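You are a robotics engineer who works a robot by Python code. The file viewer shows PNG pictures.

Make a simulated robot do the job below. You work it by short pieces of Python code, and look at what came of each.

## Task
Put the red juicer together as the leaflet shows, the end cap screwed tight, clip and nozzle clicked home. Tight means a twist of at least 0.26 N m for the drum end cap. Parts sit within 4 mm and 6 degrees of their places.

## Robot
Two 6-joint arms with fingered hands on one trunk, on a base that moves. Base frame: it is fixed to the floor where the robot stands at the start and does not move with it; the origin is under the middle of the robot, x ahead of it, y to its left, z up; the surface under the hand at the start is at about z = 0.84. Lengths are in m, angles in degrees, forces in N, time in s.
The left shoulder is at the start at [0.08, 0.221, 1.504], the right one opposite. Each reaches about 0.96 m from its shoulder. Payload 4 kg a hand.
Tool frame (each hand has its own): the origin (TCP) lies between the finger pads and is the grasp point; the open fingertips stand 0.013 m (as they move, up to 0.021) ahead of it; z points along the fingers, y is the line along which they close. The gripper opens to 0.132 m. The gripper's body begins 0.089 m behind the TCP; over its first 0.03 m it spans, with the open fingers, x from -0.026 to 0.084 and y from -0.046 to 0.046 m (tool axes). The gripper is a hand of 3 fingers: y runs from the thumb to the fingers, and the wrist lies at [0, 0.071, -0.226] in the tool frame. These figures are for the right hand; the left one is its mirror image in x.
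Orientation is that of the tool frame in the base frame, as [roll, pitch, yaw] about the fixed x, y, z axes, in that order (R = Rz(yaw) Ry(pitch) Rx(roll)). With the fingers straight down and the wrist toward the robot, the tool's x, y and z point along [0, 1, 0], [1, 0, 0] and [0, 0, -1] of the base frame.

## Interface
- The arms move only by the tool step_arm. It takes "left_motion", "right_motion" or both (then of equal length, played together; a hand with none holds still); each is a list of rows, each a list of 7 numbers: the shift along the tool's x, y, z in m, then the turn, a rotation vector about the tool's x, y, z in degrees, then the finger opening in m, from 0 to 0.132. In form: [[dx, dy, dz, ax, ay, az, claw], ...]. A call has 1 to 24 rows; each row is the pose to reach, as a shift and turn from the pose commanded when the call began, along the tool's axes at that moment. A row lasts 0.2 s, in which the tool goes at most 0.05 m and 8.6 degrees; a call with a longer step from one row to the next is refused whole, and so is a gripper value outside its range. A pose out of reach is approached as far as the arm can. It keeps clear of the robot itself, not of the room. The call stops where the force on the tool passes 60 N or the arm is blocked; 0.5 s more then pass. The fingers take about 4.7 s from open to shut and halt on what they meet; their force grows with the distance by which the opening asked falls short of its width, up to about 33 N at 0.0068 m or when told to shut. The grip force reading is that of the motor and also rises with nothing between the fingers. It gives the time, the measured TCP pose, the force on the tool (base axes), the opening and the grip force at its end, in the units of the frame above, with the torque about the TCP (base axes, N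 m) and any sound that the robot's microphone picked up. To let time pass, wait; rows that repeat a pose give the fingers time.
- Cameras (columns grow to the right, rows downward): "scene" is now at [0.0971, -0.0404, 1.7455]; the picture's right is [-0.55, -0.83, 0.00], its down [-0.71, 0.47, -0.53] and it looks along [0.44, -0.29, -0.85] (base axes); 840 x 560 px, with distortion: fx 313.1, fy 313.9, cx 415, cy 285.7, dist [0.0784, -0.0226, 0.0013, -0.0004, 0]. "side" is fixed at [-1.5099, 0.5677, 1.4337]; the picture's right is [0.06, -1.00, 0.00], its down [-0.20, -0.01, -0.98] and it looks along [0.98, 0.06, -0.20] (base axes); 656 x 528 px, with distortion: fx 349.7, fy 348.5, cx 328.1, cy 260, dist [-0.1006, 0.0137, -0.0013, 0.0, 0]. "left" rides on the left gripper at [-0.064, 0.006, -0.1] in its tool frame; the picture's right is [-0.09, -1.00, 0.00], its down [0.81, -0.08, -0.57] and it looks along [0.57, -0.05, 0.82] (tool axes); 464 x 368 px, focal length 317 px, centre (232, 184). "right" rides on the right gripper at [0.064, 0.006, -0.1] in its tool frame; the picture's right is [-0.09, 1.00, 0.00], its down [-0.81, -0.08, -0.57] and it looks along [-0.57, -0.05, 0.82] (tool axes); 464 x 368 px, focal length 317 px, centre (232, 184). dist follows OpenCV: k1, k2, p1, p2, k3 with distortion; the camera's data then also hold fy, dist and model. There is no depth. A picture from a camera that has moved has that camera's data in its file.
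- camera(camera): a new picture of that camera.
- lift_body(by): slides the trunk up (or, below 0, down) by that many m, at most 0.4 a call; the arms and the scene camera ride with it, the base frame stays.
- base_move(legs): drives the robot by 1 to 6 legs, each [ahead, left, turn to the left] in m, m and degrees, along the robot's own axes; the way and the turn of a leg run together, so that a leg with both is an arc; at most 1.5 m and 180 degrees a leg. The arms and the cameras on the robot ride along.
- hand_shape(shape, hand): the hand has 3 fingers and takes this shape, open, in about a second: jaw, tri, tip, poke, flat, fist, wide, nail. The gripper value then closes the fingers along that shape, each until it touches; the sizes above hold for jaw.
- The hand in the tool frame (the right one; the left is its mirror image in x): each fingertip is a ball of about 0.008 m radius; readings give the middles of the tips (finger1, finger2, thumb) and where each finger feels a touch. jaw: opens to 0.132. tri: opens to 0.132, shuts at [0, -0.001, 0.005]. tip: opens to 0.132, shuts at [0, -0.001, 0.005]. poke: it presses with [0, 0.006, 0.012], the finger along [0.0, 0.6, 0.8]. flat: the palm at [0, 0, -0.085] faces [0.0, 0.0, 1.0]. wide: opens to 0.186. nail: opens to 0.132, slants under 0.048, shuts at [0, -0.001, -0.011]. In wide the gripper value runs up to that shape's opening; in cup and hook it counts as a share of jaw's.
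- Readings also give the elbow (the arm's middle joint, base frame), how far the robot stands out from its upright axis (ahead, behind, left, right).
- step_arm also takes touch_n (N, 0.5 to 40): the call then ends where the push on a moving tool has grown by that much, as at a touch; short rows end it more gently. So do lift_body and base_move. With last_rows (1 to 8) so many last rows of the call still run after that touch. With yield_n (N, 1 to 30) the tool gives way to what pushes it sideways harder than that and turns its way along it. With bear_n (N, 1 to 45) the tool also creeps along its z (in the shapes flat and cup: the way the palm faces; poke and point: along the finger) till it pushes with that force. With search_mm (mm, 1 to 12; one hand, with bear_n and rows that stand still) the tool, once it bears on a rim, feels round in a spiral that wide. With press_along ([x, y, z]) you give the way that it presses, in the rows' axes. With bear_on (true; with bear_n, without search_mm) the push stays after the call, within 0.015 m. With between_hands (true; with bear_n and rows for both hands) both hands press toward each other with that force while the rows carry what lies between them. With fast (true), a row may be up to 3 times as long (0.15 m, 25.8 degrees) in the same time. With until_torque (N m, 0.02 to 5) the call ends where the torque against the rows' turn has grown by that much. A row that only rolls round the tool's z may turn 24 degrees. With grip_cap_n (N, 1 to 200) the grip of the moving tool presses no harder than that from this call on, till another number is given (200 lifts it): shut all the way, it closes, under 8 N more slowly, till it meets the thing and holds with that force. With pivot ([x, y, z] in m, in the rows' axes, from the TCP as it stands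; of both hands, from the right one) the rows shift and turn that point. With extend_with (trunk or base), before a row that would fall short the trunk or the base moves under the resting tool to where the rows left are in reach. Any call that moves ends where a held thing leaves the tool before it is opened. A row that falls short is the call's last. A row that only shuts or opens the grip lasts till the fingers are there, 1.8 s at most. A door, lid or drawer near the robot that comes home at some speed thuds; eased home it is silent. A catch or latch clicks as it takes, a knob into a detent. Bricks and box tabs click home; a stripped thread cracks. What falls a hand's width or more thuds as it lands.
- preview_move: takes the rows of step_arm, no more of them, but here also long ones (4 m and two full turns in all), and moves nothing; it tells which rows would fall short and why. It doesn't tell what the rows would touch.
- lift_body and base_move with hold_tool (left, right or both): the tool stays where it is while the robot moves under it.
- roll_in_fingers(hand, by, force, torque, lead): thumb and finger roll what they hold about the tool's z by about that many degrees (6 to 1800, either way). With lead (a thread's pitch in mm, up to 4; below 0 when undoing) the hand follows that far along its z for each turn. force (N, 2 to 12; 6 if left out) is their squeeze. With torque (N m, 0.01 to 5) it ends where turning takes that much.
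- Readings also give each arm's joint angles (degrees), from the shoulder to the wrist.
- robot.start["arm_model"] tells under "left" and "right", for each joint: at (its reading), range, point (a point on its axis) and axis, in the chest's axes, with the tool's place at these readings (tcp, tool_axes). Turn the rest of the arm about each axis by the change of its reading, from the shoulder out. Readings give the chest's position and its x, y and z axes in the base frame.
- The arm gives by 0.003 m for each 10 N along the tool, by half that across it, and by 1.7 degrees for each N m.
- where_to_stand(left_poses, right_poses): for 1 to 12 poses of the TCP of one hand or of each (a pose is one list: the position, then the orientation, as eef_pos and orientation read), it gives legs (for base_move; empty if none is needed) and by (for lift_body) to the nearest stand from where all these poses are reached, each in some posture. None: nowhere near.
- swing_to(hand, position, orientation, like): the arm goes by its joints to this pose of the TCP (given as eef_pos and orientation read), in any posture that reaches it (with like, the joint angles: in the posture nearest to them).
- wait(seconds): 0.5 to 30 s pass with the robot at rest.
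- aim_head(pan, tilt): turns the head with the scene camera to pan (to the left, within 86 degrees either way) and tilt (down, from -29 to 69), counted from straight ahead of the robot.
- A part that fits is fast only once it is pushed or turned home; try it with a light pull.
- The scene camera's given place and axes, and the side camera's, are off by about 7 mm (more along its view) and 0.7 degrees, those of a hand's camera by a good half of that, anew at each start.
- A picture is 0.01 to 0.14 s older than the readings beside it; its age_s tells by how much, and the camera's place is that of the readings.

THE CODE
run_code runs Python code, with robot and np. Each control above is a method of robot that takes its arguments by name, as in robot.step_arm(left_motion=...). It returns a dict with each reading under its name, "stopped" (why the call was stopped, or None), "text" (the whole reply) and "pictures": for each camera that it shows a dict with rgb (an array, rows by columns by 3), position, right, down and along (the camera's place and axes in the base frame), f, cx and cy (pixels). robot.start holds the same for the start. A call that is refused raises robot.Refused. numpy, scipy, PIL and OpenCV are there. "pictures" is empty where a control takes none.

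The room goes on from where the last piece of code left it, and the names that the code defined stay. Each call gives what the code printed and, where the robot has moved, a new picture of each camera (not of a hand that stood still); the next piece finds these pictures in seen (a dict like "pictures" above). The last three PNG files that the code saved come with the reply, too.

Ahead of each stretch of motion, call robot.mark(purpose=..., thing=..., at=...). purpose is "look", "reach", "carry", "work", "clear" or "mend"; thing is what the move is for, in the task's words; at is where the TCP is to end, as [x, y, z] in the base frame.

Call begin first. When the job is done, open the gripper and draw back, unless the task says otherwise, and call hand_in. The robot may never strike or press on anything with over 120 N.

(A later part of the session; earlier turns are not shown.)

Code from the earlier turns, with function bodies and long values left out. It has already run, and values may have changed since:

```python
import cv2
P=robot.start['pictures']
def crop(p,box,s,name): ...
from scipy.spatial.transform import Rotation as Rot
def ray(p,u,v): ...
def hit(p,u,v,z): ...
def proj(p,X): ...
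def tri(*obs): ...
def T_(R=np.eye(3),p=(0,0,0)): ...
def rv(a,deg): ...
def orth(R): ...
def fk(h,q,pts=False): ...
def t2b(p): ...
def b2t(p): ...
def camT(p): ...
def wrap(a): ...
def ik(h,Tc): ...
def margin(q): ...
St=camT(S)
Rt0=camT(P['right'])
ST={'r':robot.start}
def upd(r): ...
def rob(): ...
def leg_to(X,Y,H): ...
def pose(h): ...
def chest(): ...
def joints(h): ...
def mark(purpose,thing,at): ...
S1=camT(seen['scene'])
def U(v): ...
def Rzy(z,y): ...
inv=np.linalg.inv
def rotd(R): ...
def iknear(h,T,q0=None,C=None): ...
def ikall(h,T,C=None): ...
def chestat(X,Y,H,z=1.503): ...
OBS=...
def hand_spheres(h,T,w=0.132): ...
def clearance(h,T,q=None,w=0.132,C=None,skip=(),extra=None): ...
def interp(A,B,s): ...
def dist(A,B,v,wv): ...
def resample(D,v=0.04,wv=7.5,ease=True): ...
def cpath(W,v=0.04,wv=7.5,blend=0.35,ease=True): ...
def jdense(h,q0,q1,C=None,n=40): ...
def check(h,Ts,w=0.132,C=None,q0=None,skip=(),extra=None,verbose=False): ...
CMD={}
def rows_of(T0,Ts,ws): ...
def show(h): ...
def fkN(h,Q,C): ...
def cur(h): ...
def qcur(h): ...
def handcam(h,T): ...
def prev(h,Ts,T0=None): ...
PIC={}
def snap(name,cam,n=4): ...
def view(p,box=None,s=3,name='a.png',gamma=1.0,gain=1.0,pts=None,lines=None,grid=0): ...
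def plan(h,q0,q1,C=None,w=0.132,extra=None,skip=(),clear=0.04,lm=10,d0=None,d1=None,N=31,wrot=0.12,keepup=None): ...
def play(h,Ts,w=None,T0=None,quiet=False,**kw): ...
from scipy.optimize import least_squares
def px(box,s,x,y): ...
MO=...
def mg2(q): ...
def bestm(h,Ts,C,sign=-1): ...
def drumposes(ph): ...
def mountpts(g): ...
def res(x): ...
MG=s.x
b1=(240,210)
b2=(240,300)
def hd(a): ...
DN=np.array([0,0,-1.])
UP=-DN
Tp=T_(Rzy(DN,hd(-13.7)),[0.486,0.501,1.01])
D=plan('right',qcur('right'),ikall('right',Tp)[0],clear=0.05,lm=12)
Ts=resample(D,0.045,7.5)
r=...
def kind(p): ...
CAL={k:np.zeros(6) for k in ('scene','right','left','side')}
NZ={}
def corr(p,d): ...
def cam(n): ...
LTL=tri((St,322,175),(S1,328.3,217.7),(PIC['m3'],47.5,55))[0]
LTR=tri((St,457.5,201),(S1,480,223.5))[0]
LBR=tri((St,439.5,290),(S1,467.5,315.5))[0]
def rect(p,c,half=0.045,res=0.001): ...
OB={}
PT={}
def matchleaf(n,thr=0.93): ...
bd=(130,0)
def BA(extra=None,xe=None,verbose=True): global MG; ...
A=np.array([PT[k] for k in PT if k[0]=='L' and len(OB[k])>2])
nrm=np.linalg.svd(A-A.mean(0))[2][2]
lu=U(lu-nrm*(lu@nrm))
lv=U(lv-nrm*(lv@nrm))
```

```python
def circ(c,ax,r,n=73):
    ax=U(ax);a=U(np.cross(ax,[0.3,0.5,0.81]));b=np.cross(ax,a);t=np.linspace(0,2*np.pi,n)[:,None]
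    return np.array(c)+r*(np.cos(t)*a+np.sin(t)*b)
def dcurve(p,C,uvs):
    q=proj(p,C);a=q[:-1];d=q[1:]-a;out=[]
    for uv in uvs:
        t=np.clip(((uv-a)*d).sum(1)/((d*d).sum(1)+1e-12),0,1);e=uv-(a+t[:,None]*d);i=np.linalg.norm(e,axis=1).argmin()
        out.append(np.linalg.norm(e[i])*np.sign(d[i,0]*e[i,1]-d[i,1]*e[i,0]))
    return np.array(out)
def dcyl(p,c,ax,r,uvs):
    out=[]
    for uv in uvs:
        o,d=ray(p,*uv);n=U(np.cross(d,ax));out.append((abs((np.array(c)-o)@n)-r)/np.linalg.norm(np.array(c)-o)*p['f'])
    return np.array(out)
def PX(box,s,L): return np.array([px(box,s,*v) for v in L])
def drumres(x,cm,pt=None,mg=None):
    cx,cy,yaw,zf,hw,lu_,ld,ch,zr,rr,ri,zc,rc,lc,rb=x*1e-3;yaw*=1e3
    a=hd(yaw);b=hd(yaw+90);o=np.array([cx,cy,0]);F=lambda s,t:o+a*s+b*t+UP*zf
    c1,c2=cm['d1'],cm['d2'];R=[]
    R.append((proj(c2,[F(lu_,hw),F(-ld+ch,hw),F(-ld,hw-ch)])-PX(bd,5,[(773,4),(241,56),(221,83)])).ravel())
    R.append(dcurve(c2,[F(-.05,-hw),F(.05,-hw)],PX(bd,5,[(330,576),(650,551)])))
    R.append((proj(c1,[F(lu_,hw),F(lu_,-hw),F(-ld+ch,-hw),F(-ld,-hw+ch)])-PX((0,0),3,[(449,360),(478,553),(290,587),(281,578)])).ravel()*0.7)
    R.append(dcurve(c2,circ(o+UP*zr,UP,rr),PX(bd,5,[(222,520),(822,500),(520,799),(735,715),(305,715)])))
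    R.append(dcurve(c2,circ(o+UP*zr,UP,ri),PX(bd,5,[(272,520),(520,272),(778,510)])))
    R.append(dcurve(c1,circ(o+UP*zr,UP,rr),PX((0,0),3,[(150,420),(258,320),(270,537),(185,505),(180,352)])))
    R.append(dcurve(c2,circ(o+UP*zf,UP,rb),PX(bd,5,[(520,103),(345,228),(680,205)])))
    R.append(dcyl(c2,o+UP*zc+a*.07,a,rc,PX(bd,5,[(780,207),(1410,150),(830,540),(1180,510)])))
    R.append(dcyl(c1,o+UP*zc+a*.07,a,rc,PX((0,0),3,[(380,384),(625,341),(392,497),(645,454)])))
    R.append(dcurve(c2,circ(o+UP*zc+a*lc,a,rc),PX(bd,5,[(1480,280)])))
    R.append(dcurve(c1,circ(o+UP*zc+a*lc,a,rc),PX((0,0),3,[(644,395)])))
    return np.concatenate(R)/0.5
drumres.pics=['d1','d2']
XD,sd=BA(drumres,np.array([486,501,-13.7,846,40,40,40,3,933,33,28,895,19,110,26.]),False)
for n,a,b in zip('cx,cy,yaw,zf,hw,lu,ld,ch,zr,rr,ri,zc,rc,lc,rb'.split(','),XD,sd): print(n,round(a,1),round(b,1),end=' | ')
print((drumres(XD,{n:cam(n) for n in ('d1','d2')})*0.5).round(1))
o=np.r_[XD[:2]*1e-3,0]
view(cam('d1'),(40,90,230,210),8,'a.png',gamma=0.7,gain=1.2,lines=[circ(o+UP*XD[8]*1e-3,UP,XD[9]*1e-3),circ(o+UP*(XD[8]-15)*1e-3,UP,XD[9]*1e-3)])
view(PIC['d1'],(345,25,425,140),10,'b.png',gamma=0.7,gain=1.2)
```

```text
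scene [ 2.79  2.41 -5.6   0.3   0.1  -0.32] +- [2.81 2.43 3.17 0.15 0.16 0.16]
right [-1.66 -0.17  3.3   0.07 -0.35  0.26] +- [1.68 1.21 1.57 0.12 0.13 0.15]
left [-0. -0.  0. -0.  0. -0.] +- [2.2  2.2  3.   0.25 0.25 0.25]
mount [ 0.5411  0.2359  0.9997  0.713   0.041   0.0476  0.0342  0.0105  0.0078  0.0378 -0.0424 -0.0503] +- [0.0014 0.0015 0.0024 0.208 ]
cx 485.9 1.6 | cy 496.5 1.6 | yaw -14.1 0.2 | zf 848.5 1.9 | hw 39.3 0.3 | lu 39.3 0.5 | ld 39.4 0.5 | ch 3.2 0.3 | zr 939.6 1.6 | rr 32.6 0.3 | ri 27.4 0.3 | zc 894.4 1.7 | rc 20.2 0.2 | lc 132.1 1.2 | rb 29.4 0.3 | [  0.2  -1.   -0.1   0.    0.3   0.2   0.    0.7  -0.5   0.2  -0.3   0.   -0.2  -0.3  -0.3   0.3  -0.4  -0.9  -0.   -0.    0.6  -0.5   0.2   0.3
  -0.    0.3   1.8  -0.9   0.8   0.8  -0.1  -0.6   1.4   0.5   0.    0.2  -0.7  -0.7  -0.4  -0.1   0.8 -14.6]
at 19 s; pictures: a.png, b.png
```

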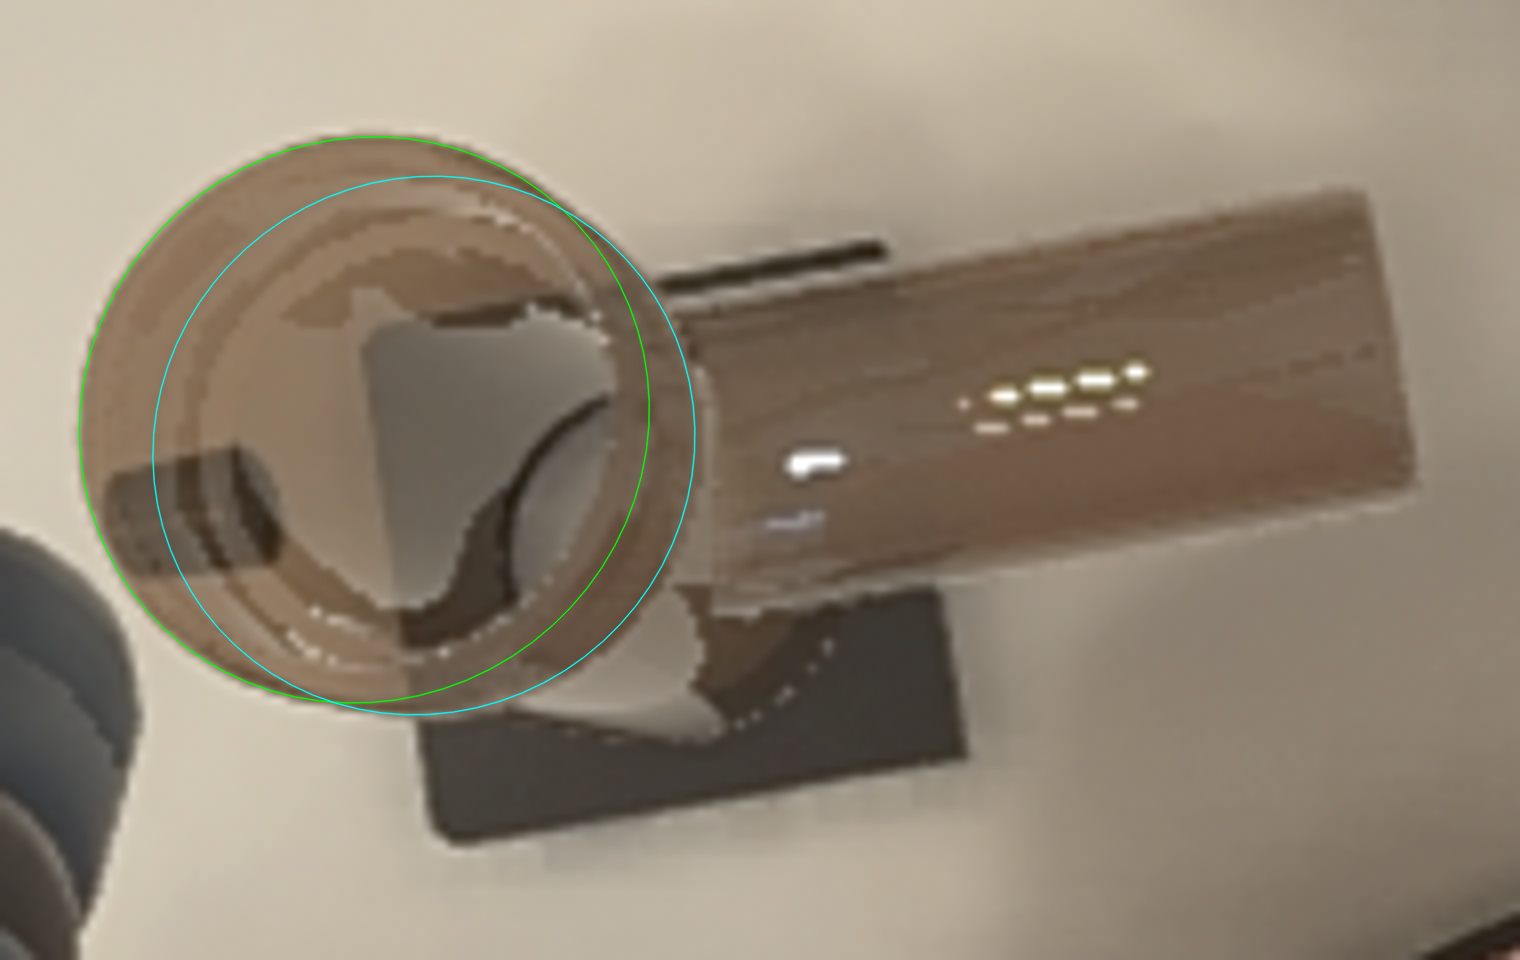

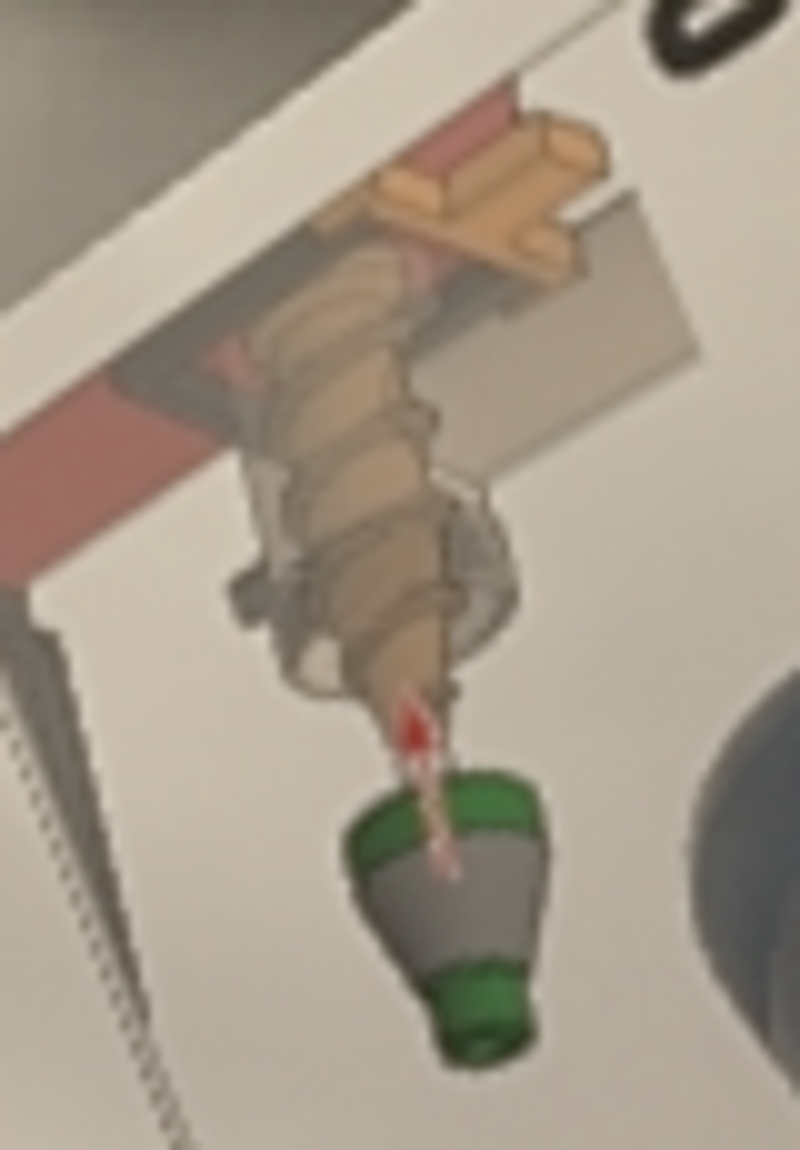

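```python
XD[13]=116
XD,sd=BA(drumres,XD,False)
for n,a,b in zip('cx,cy,yaw,zf,hw,lu,ld,ch,zr,rr,ri,zc,rc,lc,rb'.split(','),XD,sd): print(n,round(a,1),round(b,1),end=' | ')
print((drumres(XD,{n:cam(n) for n in ('d1','d2')})*0.5).round(1))
print(ST['r']['right_fingertips'])
print('spout',tri((cam('d1'),*px((40,90),8,125,522)),(cam('d2'),*px(bd,5,176,482))))
print(PT['plateNL'])
print(ST['r']['text'])
```

```text
scene [ 1.96  3.06 -3.88  0.28  0.22 -0.31] +- [2.77 2.45 3.07 0.15 0.16 0.16]
right [-2.41  0.82  2.81 -0.02 -0.2   0.28] +- [1.74 1.2  1.56 0.12 0.13 0.15]
left [-0. -0. -0.  0.  0. -0.] +- [2.2  2.2  3.   0.25 0.25 0.25]
mount [ 0.5401  0.235   0.9998  0.5911  0.0409  0.0475  0.0341  0.0105  0.0077  0.0378 -0.0425 -0.0504] +- [0.0015 0.0015 0.0024 0.2073]
cx 485.1 1.7 | cy 495.0 1.6 | yaw -14.3 0.2 | zf 846.7 1.9 | hw 39.9 0.3 | lu 39.6 0.4 | ld 39.9 0.5 | ch 3.3 0.3 | zr 938.2 1.6 | rr 33.1 0.3 | ri 27.9 0.2 | zc 890.4 1.7 | rc 20.8 0.2 | lc 114.8 0.8 | rb 29.9 0.3 | [-0.1 -0.4 -0.1  0.   0.3  0.2 -0.   0.4 -0.1 -0.2  0.2  0.1 -0.1 -0.3 -0.2  0.3 -0.2 -0.7  0.   0.1  0.6 -0.6  0.3  0.2  0.2 -0.4  1.4 -0.8  0.7
  0.9 -0.4 -0.4  0.7  0.3  0.5  0.5 -0.6 -0.3 -1.2 -1.1  0.3  0.6]
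[[0.0124, 0.057, 0.0056], [-0.0123, 0.057, 0.0055], [0.0, -0.0563, 0.0049]]
spout (array([0.4425, 0.506 , 0.9102]), [0.000477870857157549, 0.000477870857157465])
[0.4685 0.3907 0.8432]
time: 19.3
left_eef_pos: [1.1663, 0.1355, 1.1518]
left_orientation: [-179.9, 0.2, 44.3]
left_wrist_force: [-0.2, -0.4, -0.9]
left_moment: [0.01, 0.0, 0.01]
left_width: 0.132
left_grip_force: 0.0
left_shape: jaw
left_fingertips: [[-0.0125, 0.0743, 0.0052], [0.0127, 0.0738, 0.0051], [-0.0003, -0.0758, 0.0034]]
left_joint angles: [41.6, 73.0, 0.0, 2.9, 153.6, 106.2, 137.9]
left_elbow: [0.8884, 0.1106, 1.5004]
right_eef_pos: [0.6961, 0.0177, 1.0075]
right_orientation: [179.8, 0.1, 32.0]
right_wrist_force: [-0.5, -0.2, 0.5]
right_moment: [-0.01, -0.02, 0.0]
right_width: 0.0994
right_grip_force: 0.1
right_shape: jaw
right_fingertips: [[0.0124, 0.057, 0.0056], [-0.0123, 0.057, 0.0055], [0.0, -0.0563, 0.0049]]
right_joint angles: [-59.7, 25.8, 0.0, 67.6, 38.8, -104.1, 78.1]
right_elbow: [0.3984, -0.1272, 1.2513]
right joints allow a turn about the tool's z of: [90.0, -20.0]
trunk travel left (down, up): [-0.826, 0.014]
robot x, y, heading: [0.3034, 0.0377, -45.9]
stands out: [0.668, 0.29, 0.739, 0.315]
chest position: [0.3125, 0.0401, 1.5735]
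chest axes: [[0.6975, -0.7166, -0.0025], [0.7166, 0.6975, -0.0025], [0.0036, 0.0, 1.0]]
head pan, tilt: [-0.1, 57.9]
at 19 s; pictures: none, as the robot has not moved
```

```python
Tg=T_(Rzy(DN,hd(-14.3)),np.array([0.4853,0.4958,0.9355])-hd(-14.3)*0.001)
mark('reach','drum',Tg[:3,3])
Ts=cpath([cur('right'),Tg],v=0.02)
r=play('right',Ts,w=np.linspace(0.098,0.088,len(Ts)))
snap('d3','right',4)
def drumlines(o,a,z):
    # o: flange back centre, a: chute dir, z: axis toward ring
    b=np.cross(z,a)
    F=lambda t:np.array([o+a*s+b*u+z*t for s,u in ((.04,.04),(-.037,.04),(-.04,.037),(-.04,-.037),(-.037,-.04),(.04,-.04),(.04,.04))])
    return [F(.006),circ(o+z*.0975,z,.033),circ(o+z*.05+a*.115,a,.021),circ(o+z*.0825,z,.033)]
view(cam('d3'),None,3,'a.png',gamma=0.7,lines=drumlines(np.r_[XD[:2]*1e-3,XD[3]*1e-3-.006],hd(XD[2]),UP))
```

```text
right t 20.9 stopped: None | p [0.4869 0.4963 0.9318] z [-0.    -0.002 -1.   ] y [ 0.969 -0.245  0.   ] | F [-0.3 -0.6 -0.2] M [-0.04 -0.03  0.04] w 0.0882 g 0.0 q [-59.5  28.3  50.8  37.6 -92.6  69.4]
   > right joints allow a turn about the tool's z of: [90.0, -60.0]
   err [ 2.5  0.3 -3.7] [-0.1   0.02  0.1 ]
at 21 s; pictures: scene, right, side, a.png
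```

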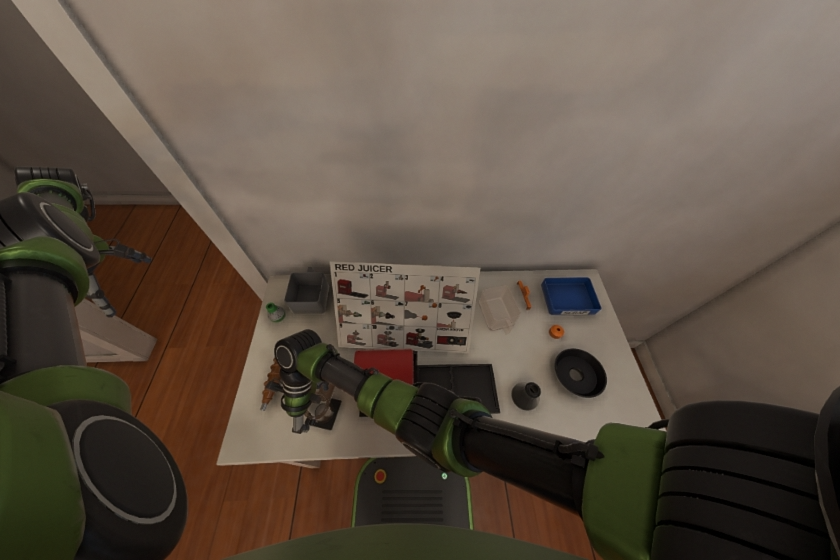

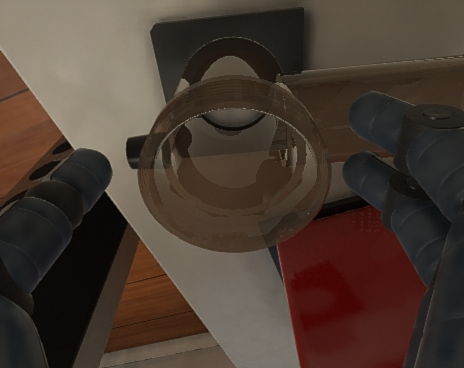

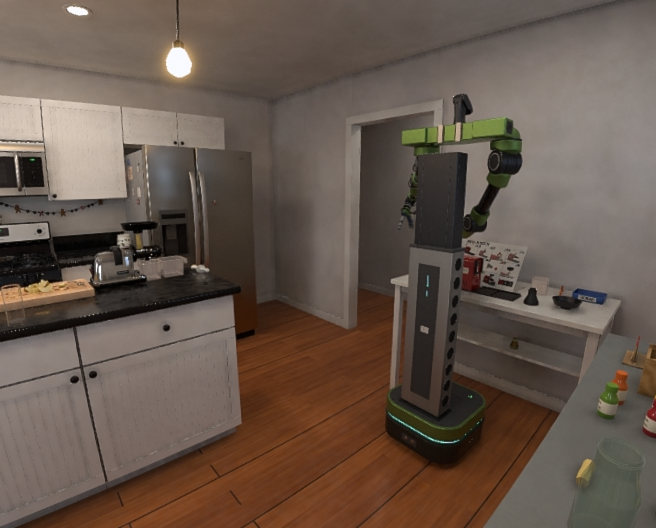

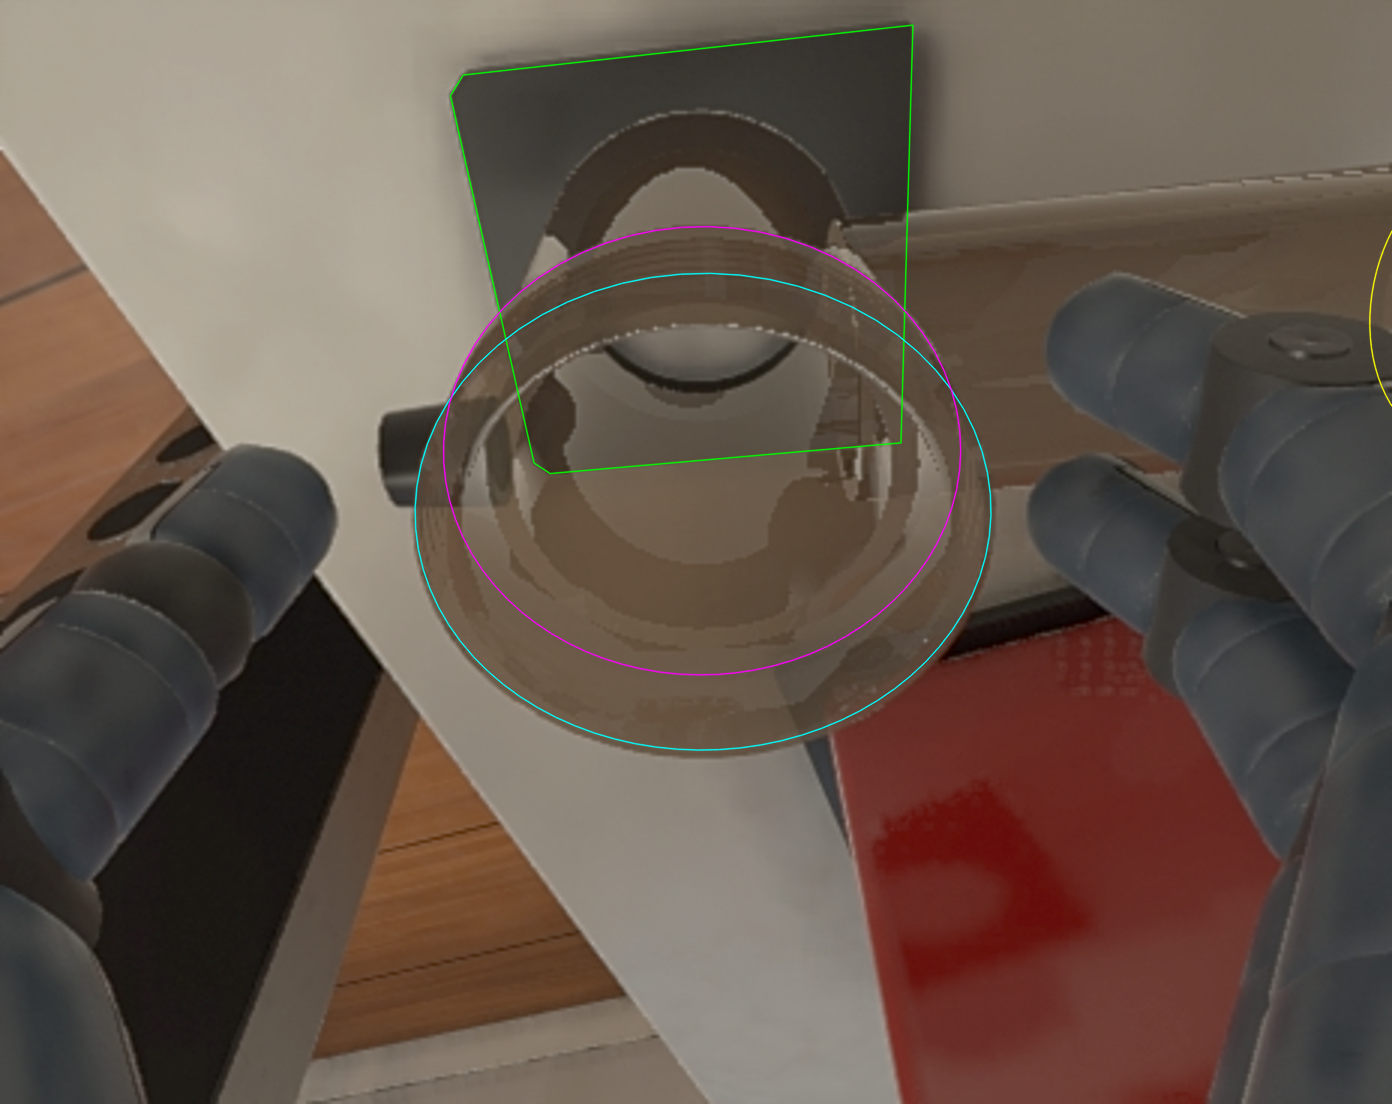

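```python
def campose(h,n):
    p=PIC[n];c=handcam(h,np.eye(4));f=lambda p:T_(orth(np.stack([p['right'],p['down'],p['along']],1)),p['position'])
    return f(p)@inv(f(c))
def tiplines(h,n,r=0.008):
    T=pose(h);c=cam(n);tp=np.array(ST['r'][h+'_fingertips'])@T[:3,:3].T+T[:3,3]
    return [circ(t,t-c['position'],r) for t in tp]
for n in ('leaf','m2','m3','d1','d2','d3'):
    p=PIC[n];M=inv(p['Tr'])@T_(orth(np.stack([p['right'],p['down'],p['along']],1)),p['position']);print(n,M[:3,3]*1e3,rotd(M[:3,:3]))
for i in range(3):
    r=robot.camera(camera='right');print(r['pictures']['right']['position'],r.get('right_eef_pos'),r.get('right_orientation'),r.get('time'))
view(cam('d3'),(40,60,440,270),3.5,'a.png',gamma=0.7,lines=tiplines('right','d3'))
```

```text
leaf [ 63.8886   6.5157 -99.3594] [-26.5659 -29.061   92.0124]
m2 [ 62.9834   7.2078 -99.6452] [-26.6901 -29.0692  91.8985]
m3 [ 64.8036   7.0058 -99.3753] [-26.5808 -28.9937  91.9205]
d1 [ 63.6968   7.6455 -98.6502] [-26.3135 -29.048   92.0312]
d2 [ 64.084    7.7192 -99.5857] [-26.4897 -29.1361  92.0271]
d3 [ 64.1146   6.673  -98.6121] [-26.8206 -29.1648  92.1159]
[0.7534 0.0431 1.0303] None None None
[0.7534 0.0431 1.0303] None None None
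[0.7534 0.0431 1.0303] None None None
at 21 s; pictures: a.png
```

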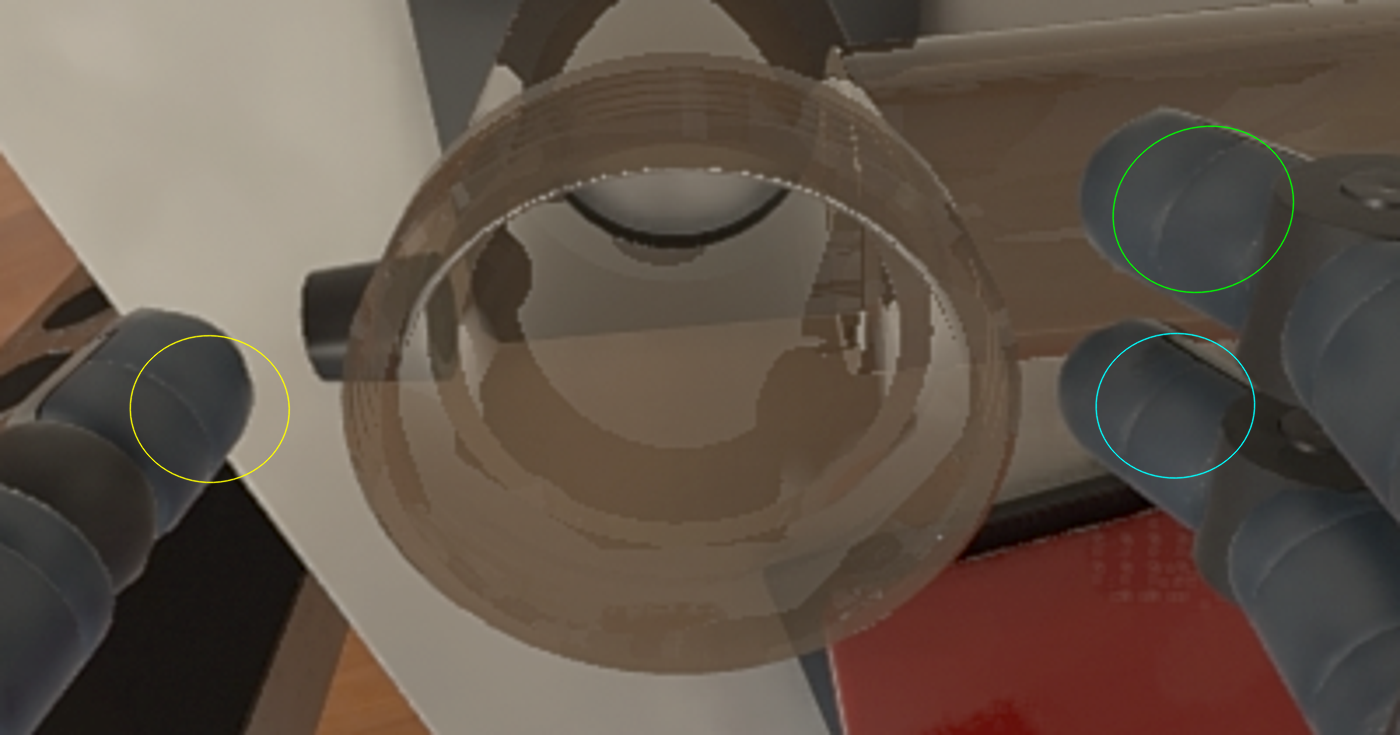

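```python
fT=lambda p:T_(orth(np.stack([p['right'],p['down'],p['along']],1)),p['position'])
MNT={}
def setmount(h):
    Ms=[inv(p['T'+h[0]])@fT(p) for p in PIC.values() if 'Tr' in p and kind(p)==h]
    r0=robot.start;Ms.append(inv(T_(Rot.from_euler('xyz',r0[h+'_orientation'],degrees=True).as_matrix(),r0[h+'_eef_pos']))@fT(P[h]))
    M=np.mean(Ms,0);MNT[h]=T_(orth(M[:3,:3]),M[:3,3])
setmount('right');setmount('left')
def handcam(h,T):
    M=T@MNT[h];return dict(position=M[:3,3],right=M[:3,0],down=M[:3,1],along=M[:3,2],f=317.4,cx=232,cy=184)
def campose(h,n): return fT(PIC[n])@inv(MNT[h])
TIPS=[]
tp=np.array(ST['r']['right_fingertips']);print(tp)
for t,L in zip(tp,[[(1081,195),(1090,160),(1115,130),(1095,237)],[(1060,388),(1070,355),(1092,333),(1075,428)],[(252,390),(243,355),(222,329),(243,428)]]):
    TIPS.append(('right',t,PX((40,60),3.5,L)))
def tipres(cal):
    R=[]
    for h,t,uvs in TIPS:
        c=corr(handcam(h,np.eye(4)),cal[h])
        for uv in uvs:
            o,d=ray(c,*uv);R.append((np.linalg.norm(np.cross(t-o,d))-0.008)*1e3)
    return np.array(R)
def BA(extra=None,xe=None,verbose=True):
    global MG
    keys=[k for k in OB if len(OB[k])>1]
    for k in keys:
        if k not in PT: PT[k]=tri(*[(cam(n),*v) for n,v in OB[k].items()])[0]
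    names=sorted({n for k in keys for n in OB[k]}|set(MO)|set(getattr(extra,'pics',[])));kd={n:kind(PIC[n]) for n in names};cs=['scene','right','left']
    x0=np.r_[np.concatenate([CAL[c] for c in cs]),np.concatenate([NZ.get(n,np.zeros(6)) for n in names]),np.concatenate([PT[k] for k in keys])*1e3,MG*1e3,[] if xe is None else xe]
    def unp(x):
        a=18+6*len(names);b=a+3*len(keys)
        return dict(zip(cs,x[:18].reshape(3,6))),dict(zip(names,x[18:a].reshape(-1,6))),dict(zip(keys,x[a:b].reshape(-1,3)*1e-3)),x[b:b+12]*1e-3,x[b+12:]
    def f(x,rep=False):
        cal,nz,pt,mg,e=unp(x);R=[cal['scene']/[4,4,6,.4,.4,.4],cal['right']/[2.2,2.2,3,.25,.25,.25],cal['left']/[2.2,2.2,3,.25,.25,.25],tipres(cal)/0.8]
        cm={n:corr(PIC[n],cal[kd[n]]+nz[n]) for n in names};m=mountpts(mg[4:]);Rm=rv([0,0,1],mg[3])
        for n in names:
            R.append(nz[n]/[.5,.5,.5,.08,.08,.08]);ks=[k for k in keys if n in OB[k]]
            if ks:
                e_=proj(cm[n],[pt[k] for k in ks])-[OB[k][n] for k in ks];R.append((e_/np.array([0.15 if k[0]=='L' else 0.5 for k in ks])[:,None]).ravel())
                if rep: print(n,len(ks),np.abs(e_).max().round(2),ks[np.abs(e_).max(1).argmax()],nz[n].round(2))
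            if n in MO: R.append((proj(cm[n],[mg[:3]+Rm@np.array(m[k]) for k in MO[n]])-list(MO[n].values())).ravel()/0.5)
        if extra: R.append(extra(e,cm,pt,mg))
        return np.concatenate(R)
    s=least_squares(f,x0,loss='soft_l1',f_scale=2,x_scale='jac',max_nfev=25)
    cal,nz,pt,MG,e=unp(s.x);CAL.update(cal);NZ.update(nz);PT.update(pt)
    sd=unp(np.sqrt(np.diag(np.linalg.pinv(s.jac.T@s.jac))))
    if verbose: f(s.x,True)
    for c in cs: print(c,cal[c].round(2),'+-',sd[0][c].round(2))
    print('mount',MG,'+-',sd[3][:4]);return e,sd[4]
def drumres2(x,cm,pt=None,mg=None):
    cx,cy,yaw,zf,hw,lu_,ld,ch,zr,rr,ri,zc,rc,lc,rb=x*1e-3;yaw*=1e3
    a=hd(yaw);b=hd(yaw+90);o=np.array([cx,cy,0]);F=lambda s,t:o+a*s+b*t+UP*zf;c=cm['d3']
    return np.r_[drumres(x,cm),(proj(c,[F(lu_,hw),F(-ld+ch,hw),F(-ld,hw-ch)])-PX((0,0),3,[(911,23),(467,73),(450,95)])).ravel()/.5,
      dcurve(c,circ(o+UP*zr,UP,rr),PX((40,60),3.5,[(342,390),(1021,390),(680,673),(450,600),(920,595)]))/.5,dcurve(c,circ(o+UP*zr,UP,ri),PX((40,60),3.5,[(680,169),(500,225),(860,222)]))/.5]
drumres2.pics=['d1','d2','d3']
XD,sd=BA(drumres2,XD,True)
for n,a,b in zip('cx,cy,yaw,zf,hw,lu,ld,ch,zr,rr,ri,zc,rc,lc,rb'.split(','),XD,sd): print(n,round(a,1),round(b,1),end=' | ')
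print(tipres(CAL).round(1));print(campose('right','d3')[:3,3],NZ['d3'])
view(cam('d3'),(40,60,440,270),3,'a.png',gamma=0.7,lines=tiplines('right','d3'))
```

```text
[[ 0.012   0.0514  0.0049]
 [-0.0116  0.0526  0.0053]
 [-0.0003 -0.0525  0.0039]]
d1 3 0.41 plateNL [-0.63  0.24 -0.21 -0.05 -0.09  0.03]
d2 1 0.45 plateNL [ 0.29  0.04 -0.2   0.02  0.01  0.  ]
leaf 11 0.06 L10 [ 0.19 -0.07 -0.81 -0.01  0.05 -0.05]
m2 12 0.1 L02 [-0.7  -0.28  0.27  0.07 -0.04 -0.  ]
m3 11 0.11 L10 [ 0.42 -0.07  0.91  0.01  0.02  0.05]
s_0 11 0.34 pushtop [ 0.05  0.06 -0.11 -0.01  0.   -0.01]
s_a 11 0.93 plateNL [ 0.    0.05  0.03 -0.01 -0.   -0.  ]
s_b 8 0.08 L31 [ 0.01  0.03 -0.1  -0.02  0.   -0.01]
s_c 12 0.15 pushtop [ 0.01 -0.09  0.17  0.05  0.01  0.02]
scene [ 4.73  3.81 -1.4   0.33  0.19 -0.17] +- [2.74 2.36 1.99 0.15 0.17 0.13]
right [ 1.09  2.62  4.35  0.11 -0.29  0.39] +- [0.41 0.49 0.73 0.1  0.12 0.12]
left [ 0.  0. -0. -0. -0.  0.] +- [2.2  2.2  3.   0.25 0.25 0.25]
mount [ 0.5416  0.2327  0.9977  0.5893  0.0409  0.0475  0.0342  0.0105  0.0077  0.0377 -0.0423 -0.0501] +- [0.0006 0.0011 0.002  0.1938]
cx 487.8 0.5 | cy 492.6 0.7 | yaw -14.5 0.2 | zf 847.6 1.3 | hw 39.7 0.2 | lu 39.2 0.3 | ld 39.7 0.4 | ch 3.3 0.2 | zr 939.9 0.9 | rr 32.7 0.2 | ri 27.7 0.2 | zc 891.6 1.2 | rc 20.6 0.2 | lc 114.0 0.6 | rb 29.7 0.3 | [-0.1 -0.1 -0.2 -0.2  0.8  0.7  0.4  0.3 -0.1  0.2  0.5 -0.1]
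[0.4865 0.4964 0.9314] [-0.0908 -0.1293  0.4194 -0.0031 -0.0116 -0.0109]
at 21 s; pictures: a.png
```

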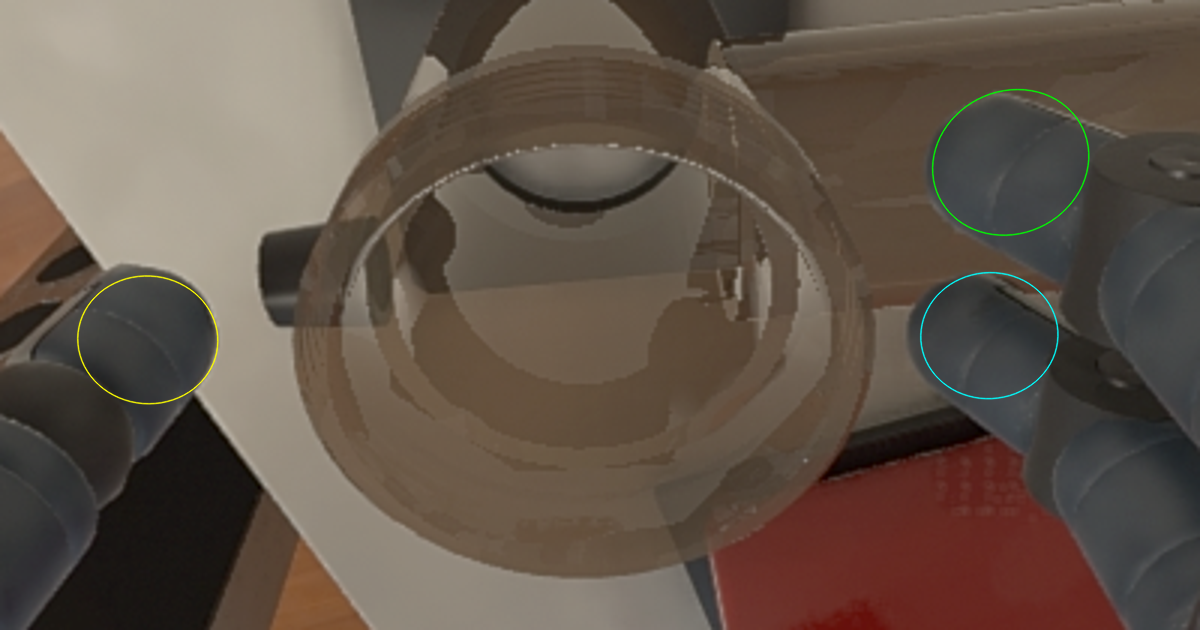

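```python
def sync(h):
    """take the camera's (less noisy) pose as the commanded one; only in free air"""
    p=camT(robot.camera(camera=h)['pictures'][h]);CMD[h]=fT(p)@inv(MNT[h]);return CMD[h]
def meas(h):
    p=camT(robot.camera(camera=h)['pictures'][h]);return fT(p)@inv(MNT[h])
def sh(T,d): T=T.copy();T[:3,3]+=np.array(d,float);return T
sync('right')
Tg=T_(Rzy(DN,hd(-14.5)),[0.4868,0.4931,0.9365])
mark('reach','drum',Tg[:3,3])
r=play('right',[Tg,Tg,Tg],w=[0.083,0.05,0.05])
print(r['right_fingertips'])
snap('d4','right',4)
OD=T_(np.stack([hd(XD[2]),hd(XD[2]+90),UP],1),np.r_[XD[:2]*1e-3,XD[3]*1e-3-.006])
dl=lambda O:drumlines(O[:3,3],O[:3,0],O[:3,2])
view(cam('d4'),(60,0,420,280),3.5,'a.png',gamma=0.7,lines=dl(OD)+tiplines('right','d4'))
```

```text
right t 22.6 stopped: None | p [0.488  0.4929 0.9376] z [-0.     0.006 -1.   ] y [ 0.967 -0.254 -0.002] | F [-0.6 -0.8 -1.2] M [-0.01  0.01 -0.01] w 0.0582 g 32.9 q [-59.1  26.6  54.5  38.  -93.9  70.4]
   > left_mean force: [0.4, -0.17, 0.35]
   > right_mean force: [0.1, 0.03, -0.22]
   > right_touch: [[0.0101, 0.0336, 0.0058], [-0.0112, 0.0341, 0.0045], [-0.0012, -0.0298, 0.0036]]
   > right joints allow a turn about the tool's z of: [90.0, -250.0]
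   err [ 1.2 -0.2  1.1] [ 0.32  0.02 -0.2 ]
[[0.012, 0.0374, 0.0045], [-0.0121, 0.0386, 0.0046], [0.0, -0.0355, 0.0034]]
at 23 s; pictures: scene, right, side, a.png
```

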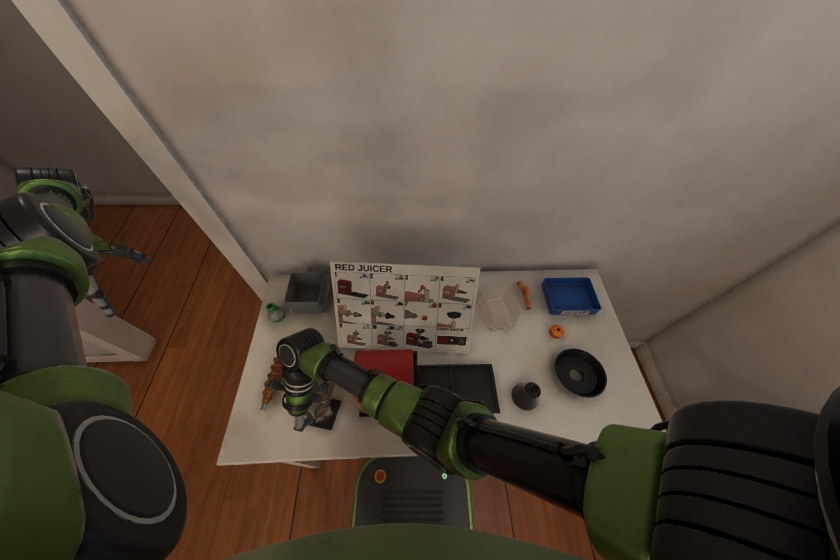

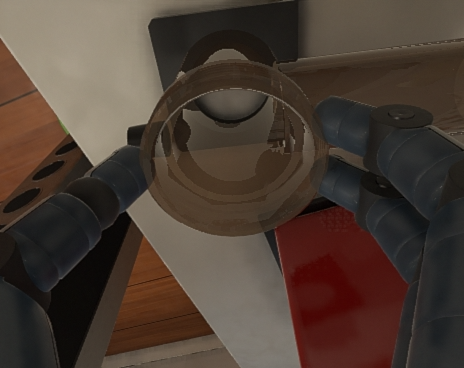

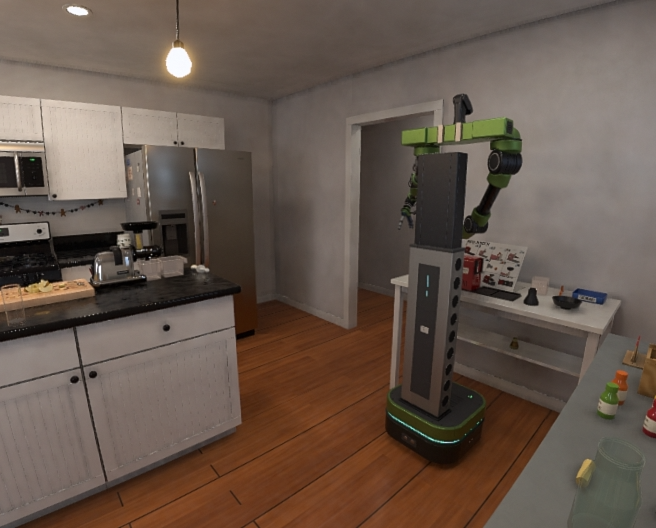

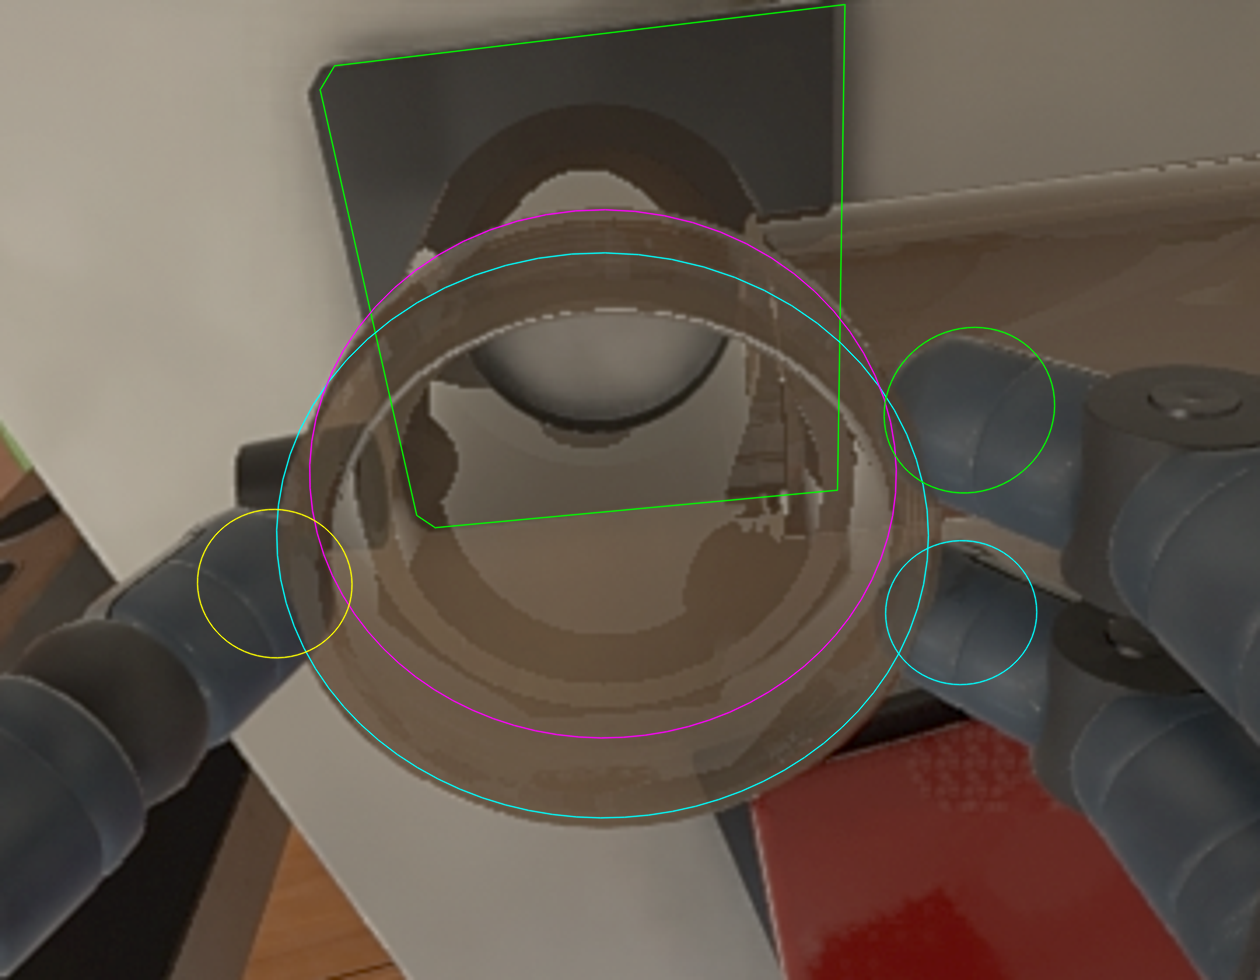

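```python
OBS.pop('drum');OBS['auger']=([.49,.61,.84],[.67,.69,.895]);OBS['motor']=([0.483,0.222,0.84],[0.598,0.385,1.043])
EXD=[(a*.034,b*.034,.092,.008) for a in (-1,0,1) for b in (-1,0,1)]+[(0,.1,.045,.025),(0,.06,.045,.022),(0,0,.05,.033)]
JY=MG[3];JX=hd(JY);JA=hd(JY+90)
Tpm=T_(Rzy(JA,UP),MG[:3]-JA*(0.095+0.004)+UP*0.092)
print(Tpm[:3,3],ikall('right',Tpm))
T1=sh(cur('right'),[0,0,0.02])
D=plan('right',iknear('right',T1),ikall('right',Tpm)[0],w=0.06,extra=EXD,clear=0.035,lm=9,d0=UP)
Ts=resample([cur('right')]+D,0.04,7);check('right',Ts,w=0.06,extra=EXD,verbose=True);prev('right',Ts)
```

```text
[0.5426 0.1337 1.0897] [array([  20.815 ,  -11.8244,  101.5707,   47.6007, -107.045 , -105.4992]), array([  20.815 ,  -11.8244,  101.5707, -132.3993,  107.045 ,   74.5008])]
0 [0.4874 0.492  0.9556] [-59.  26.  58.  38. -97.  72.] (0.0156, 'table', 21)
1 [0.4882 0.491  0.9698] [-58.  22.  66.  39. -99.  68.] (0.0268, 'table', 21)
2 [0.4882 0.4872 0.9851] [ -57.   19.   74.   40. -101.   63.] (0.0373, 'leaf1', 28)
3 [0.4884 0.481  1.0002] [ -55.   15.   81.   41. -102.   58.] (0.0348, 'pusher', 28)
4 [0.4894 0.4728 1.0144] [ -54.   11.   87.   42. -103.   53.] (0.0335, 'pusher', 28)
5 [0.4911 0.4633 1.0278] [ -52.    8.   93.   43. -103.   46.] (0.0388, 'pusher', 28)
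6 [0.4934 0.4531 1.0406] [ -49.    5.   97.   44. -103.   40.] (0.037, 'motor', 4)
7 [0.496  0.4425 1.0532] [ -47.    1.  101.   45. -102.   33.] (0.0345, 'motor', 4)
8 [0.4987 0.4315 1.0658] [ -44.   -1.  105.   47. -102.   25.] (0.0362, 'motor', 5)
9 [0.5014 0.4202 1.0787] [ -41.   -4.  107.   48. -101.   18.] (0.0342, 'motor', 5)
10 [0.5042 0.4083 1.0914] [ -38.   -6.  109.   50. -101.   10.] (0.0314, 'motor', 2)
11 [0.5072 0.3953 1.1034] [ -35.   -9.  111.   51. -100.    1.] (0.0336, 'motor', 2)
12 [0.5105 0.3808 1.1141] [ -31.  -10.  112.   53. -100.   -8.] (0.0352, 'motor', 30)
13 [0.5142 0.3642 1.1228] [ -27.  -12.  113.   54. -100.  -17.] (0.0387, 'motor', 30)
14 [0.5182 0.3453 1.1293] [ -22.  -14.  113.   54. -100.  -26.] (0.0379, 'motor', 19)
15 [0.522  0.3239 1.1334] [ -18.  -15.  114.   55. -100.  -36.] (0.0311, 'motor', 19)
16 [0.5257 0.3003 1.1356] [ -12.  -16.  113.   55. -101.  -46.] (0.0319, 'motor', 19)
17 [0.5293 0.2746 1.136 ] [  -7.  -17.  113.   55. -101.  -57.] (0.0382, 'motor', 19)
18 [0.5331 0.2471 1.1339] [  -0.  -17.  112.   55. -102.  -67.] (0.0354, 'motor', 5)
19 [0.5373 0.2174 1.1276] [   6.  -17.  110.   54. -103.  -78.] (0.0349, 'motor', 5)
20 [0.5413 0.1852 1.1152] [  12.  -15.  107.   52. -104.  -89.] (0.0301, 'motor', 19)
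21 [0.5433 0.1511 1.0978] [  18.  -13.  103.   49. -106. -100.] (0.013, 'motor', 19)
22 [0.543  0.1341 1.0889] [  21.  -12.  102.   47. -107. -106.] (0.0035, 'motor', 25)
rows 23 margin (8.2, 22) clear (0.0035, 'motor', 25, 22) max joint step 11.2 end [  21.  -12.  102.   47. -107. -106.]
every row is in reach
at 23 s; pictures: scene, side
```

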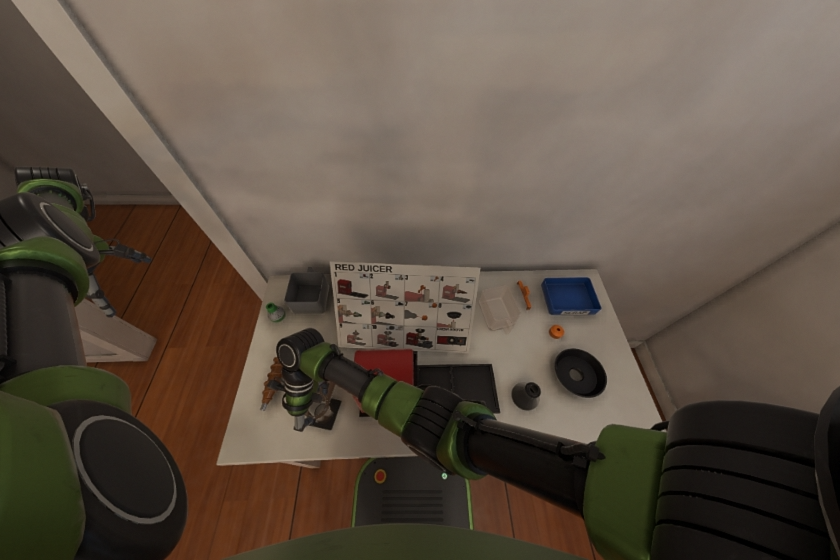

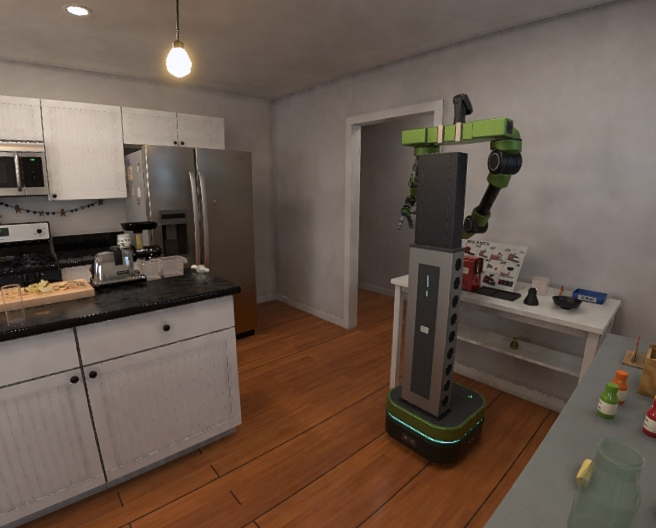

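```python
Tpm=T_(Rzy(JA,UP),MG[:3]-JA*(0.095+0.005)+UP*0.102)
D=plan('right',iknear('right',T1),ikall('right',Tpm)[0],w=0.06,extra=EXD,clear=0.04,lm=9,d0=UP)
Ts=resample([cur('right')]+D,0.04,7);check('right',Ts,w=0.06,extra=EXD)
mark('carry','drum',Tpm[:3,3]-UP*0.102)
r=play('right',Ts)
snap('d5','right',5)
def mountlines(mg=None):
    mg=MG if mg is None else mg;m=mountpts(mg[4:]);R=rv(UP,mg[3]);f=lambda s:np.array([mg[:3]+R@np.array(m[k]) for k in s.split()])
    return [f('nib nob nof nbo fbo fof fob fib fsc flb flf ffl nfl nlf nlb nsc nib')]
GD=inv(campose('right','d4'))@OD
view(cam('d5'),(60,0,420,280),4,'a.png',gamma=0.6,lines=dl(campose('right','d5')@GD)[:2]+mountlines())
view(cam('d5'),(60,0,420,280),4,'b.png',gamma=0.6)
```

```text
rows 23 margin (7.0, 22) clear (0.0135, 'motor', 25, 22) max joint step 11.4 end [  21.  -12.  103.   48. -108. -104.]
right t 27.8 stopped: None | p [0.5438 0.131  1.1029] z [-0.01  1.    0.  ] y [-0.002 -0.     1.   ] | F [-0.1  1.1 -1.2] M [-0.09 -0.01 -0.01] w 0.058 g 32.7 q [  21.   -12.4  104.4   48.2 -108.7 -103.9]
   > right_touch: [[0.0099, 0.0336, 0.0048], [-0.0103, 0.0336, 0.0046], [-0.0005, -0.0299, 0.0031]]
   > right joints allow a turn about the tool's z of: [10.0, -70.0]
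   err [ 0.8 -2.   4. ] [0.19 0.1  0.01]
at 28 s; pictures: scene, right, side, a.png, b.png
```

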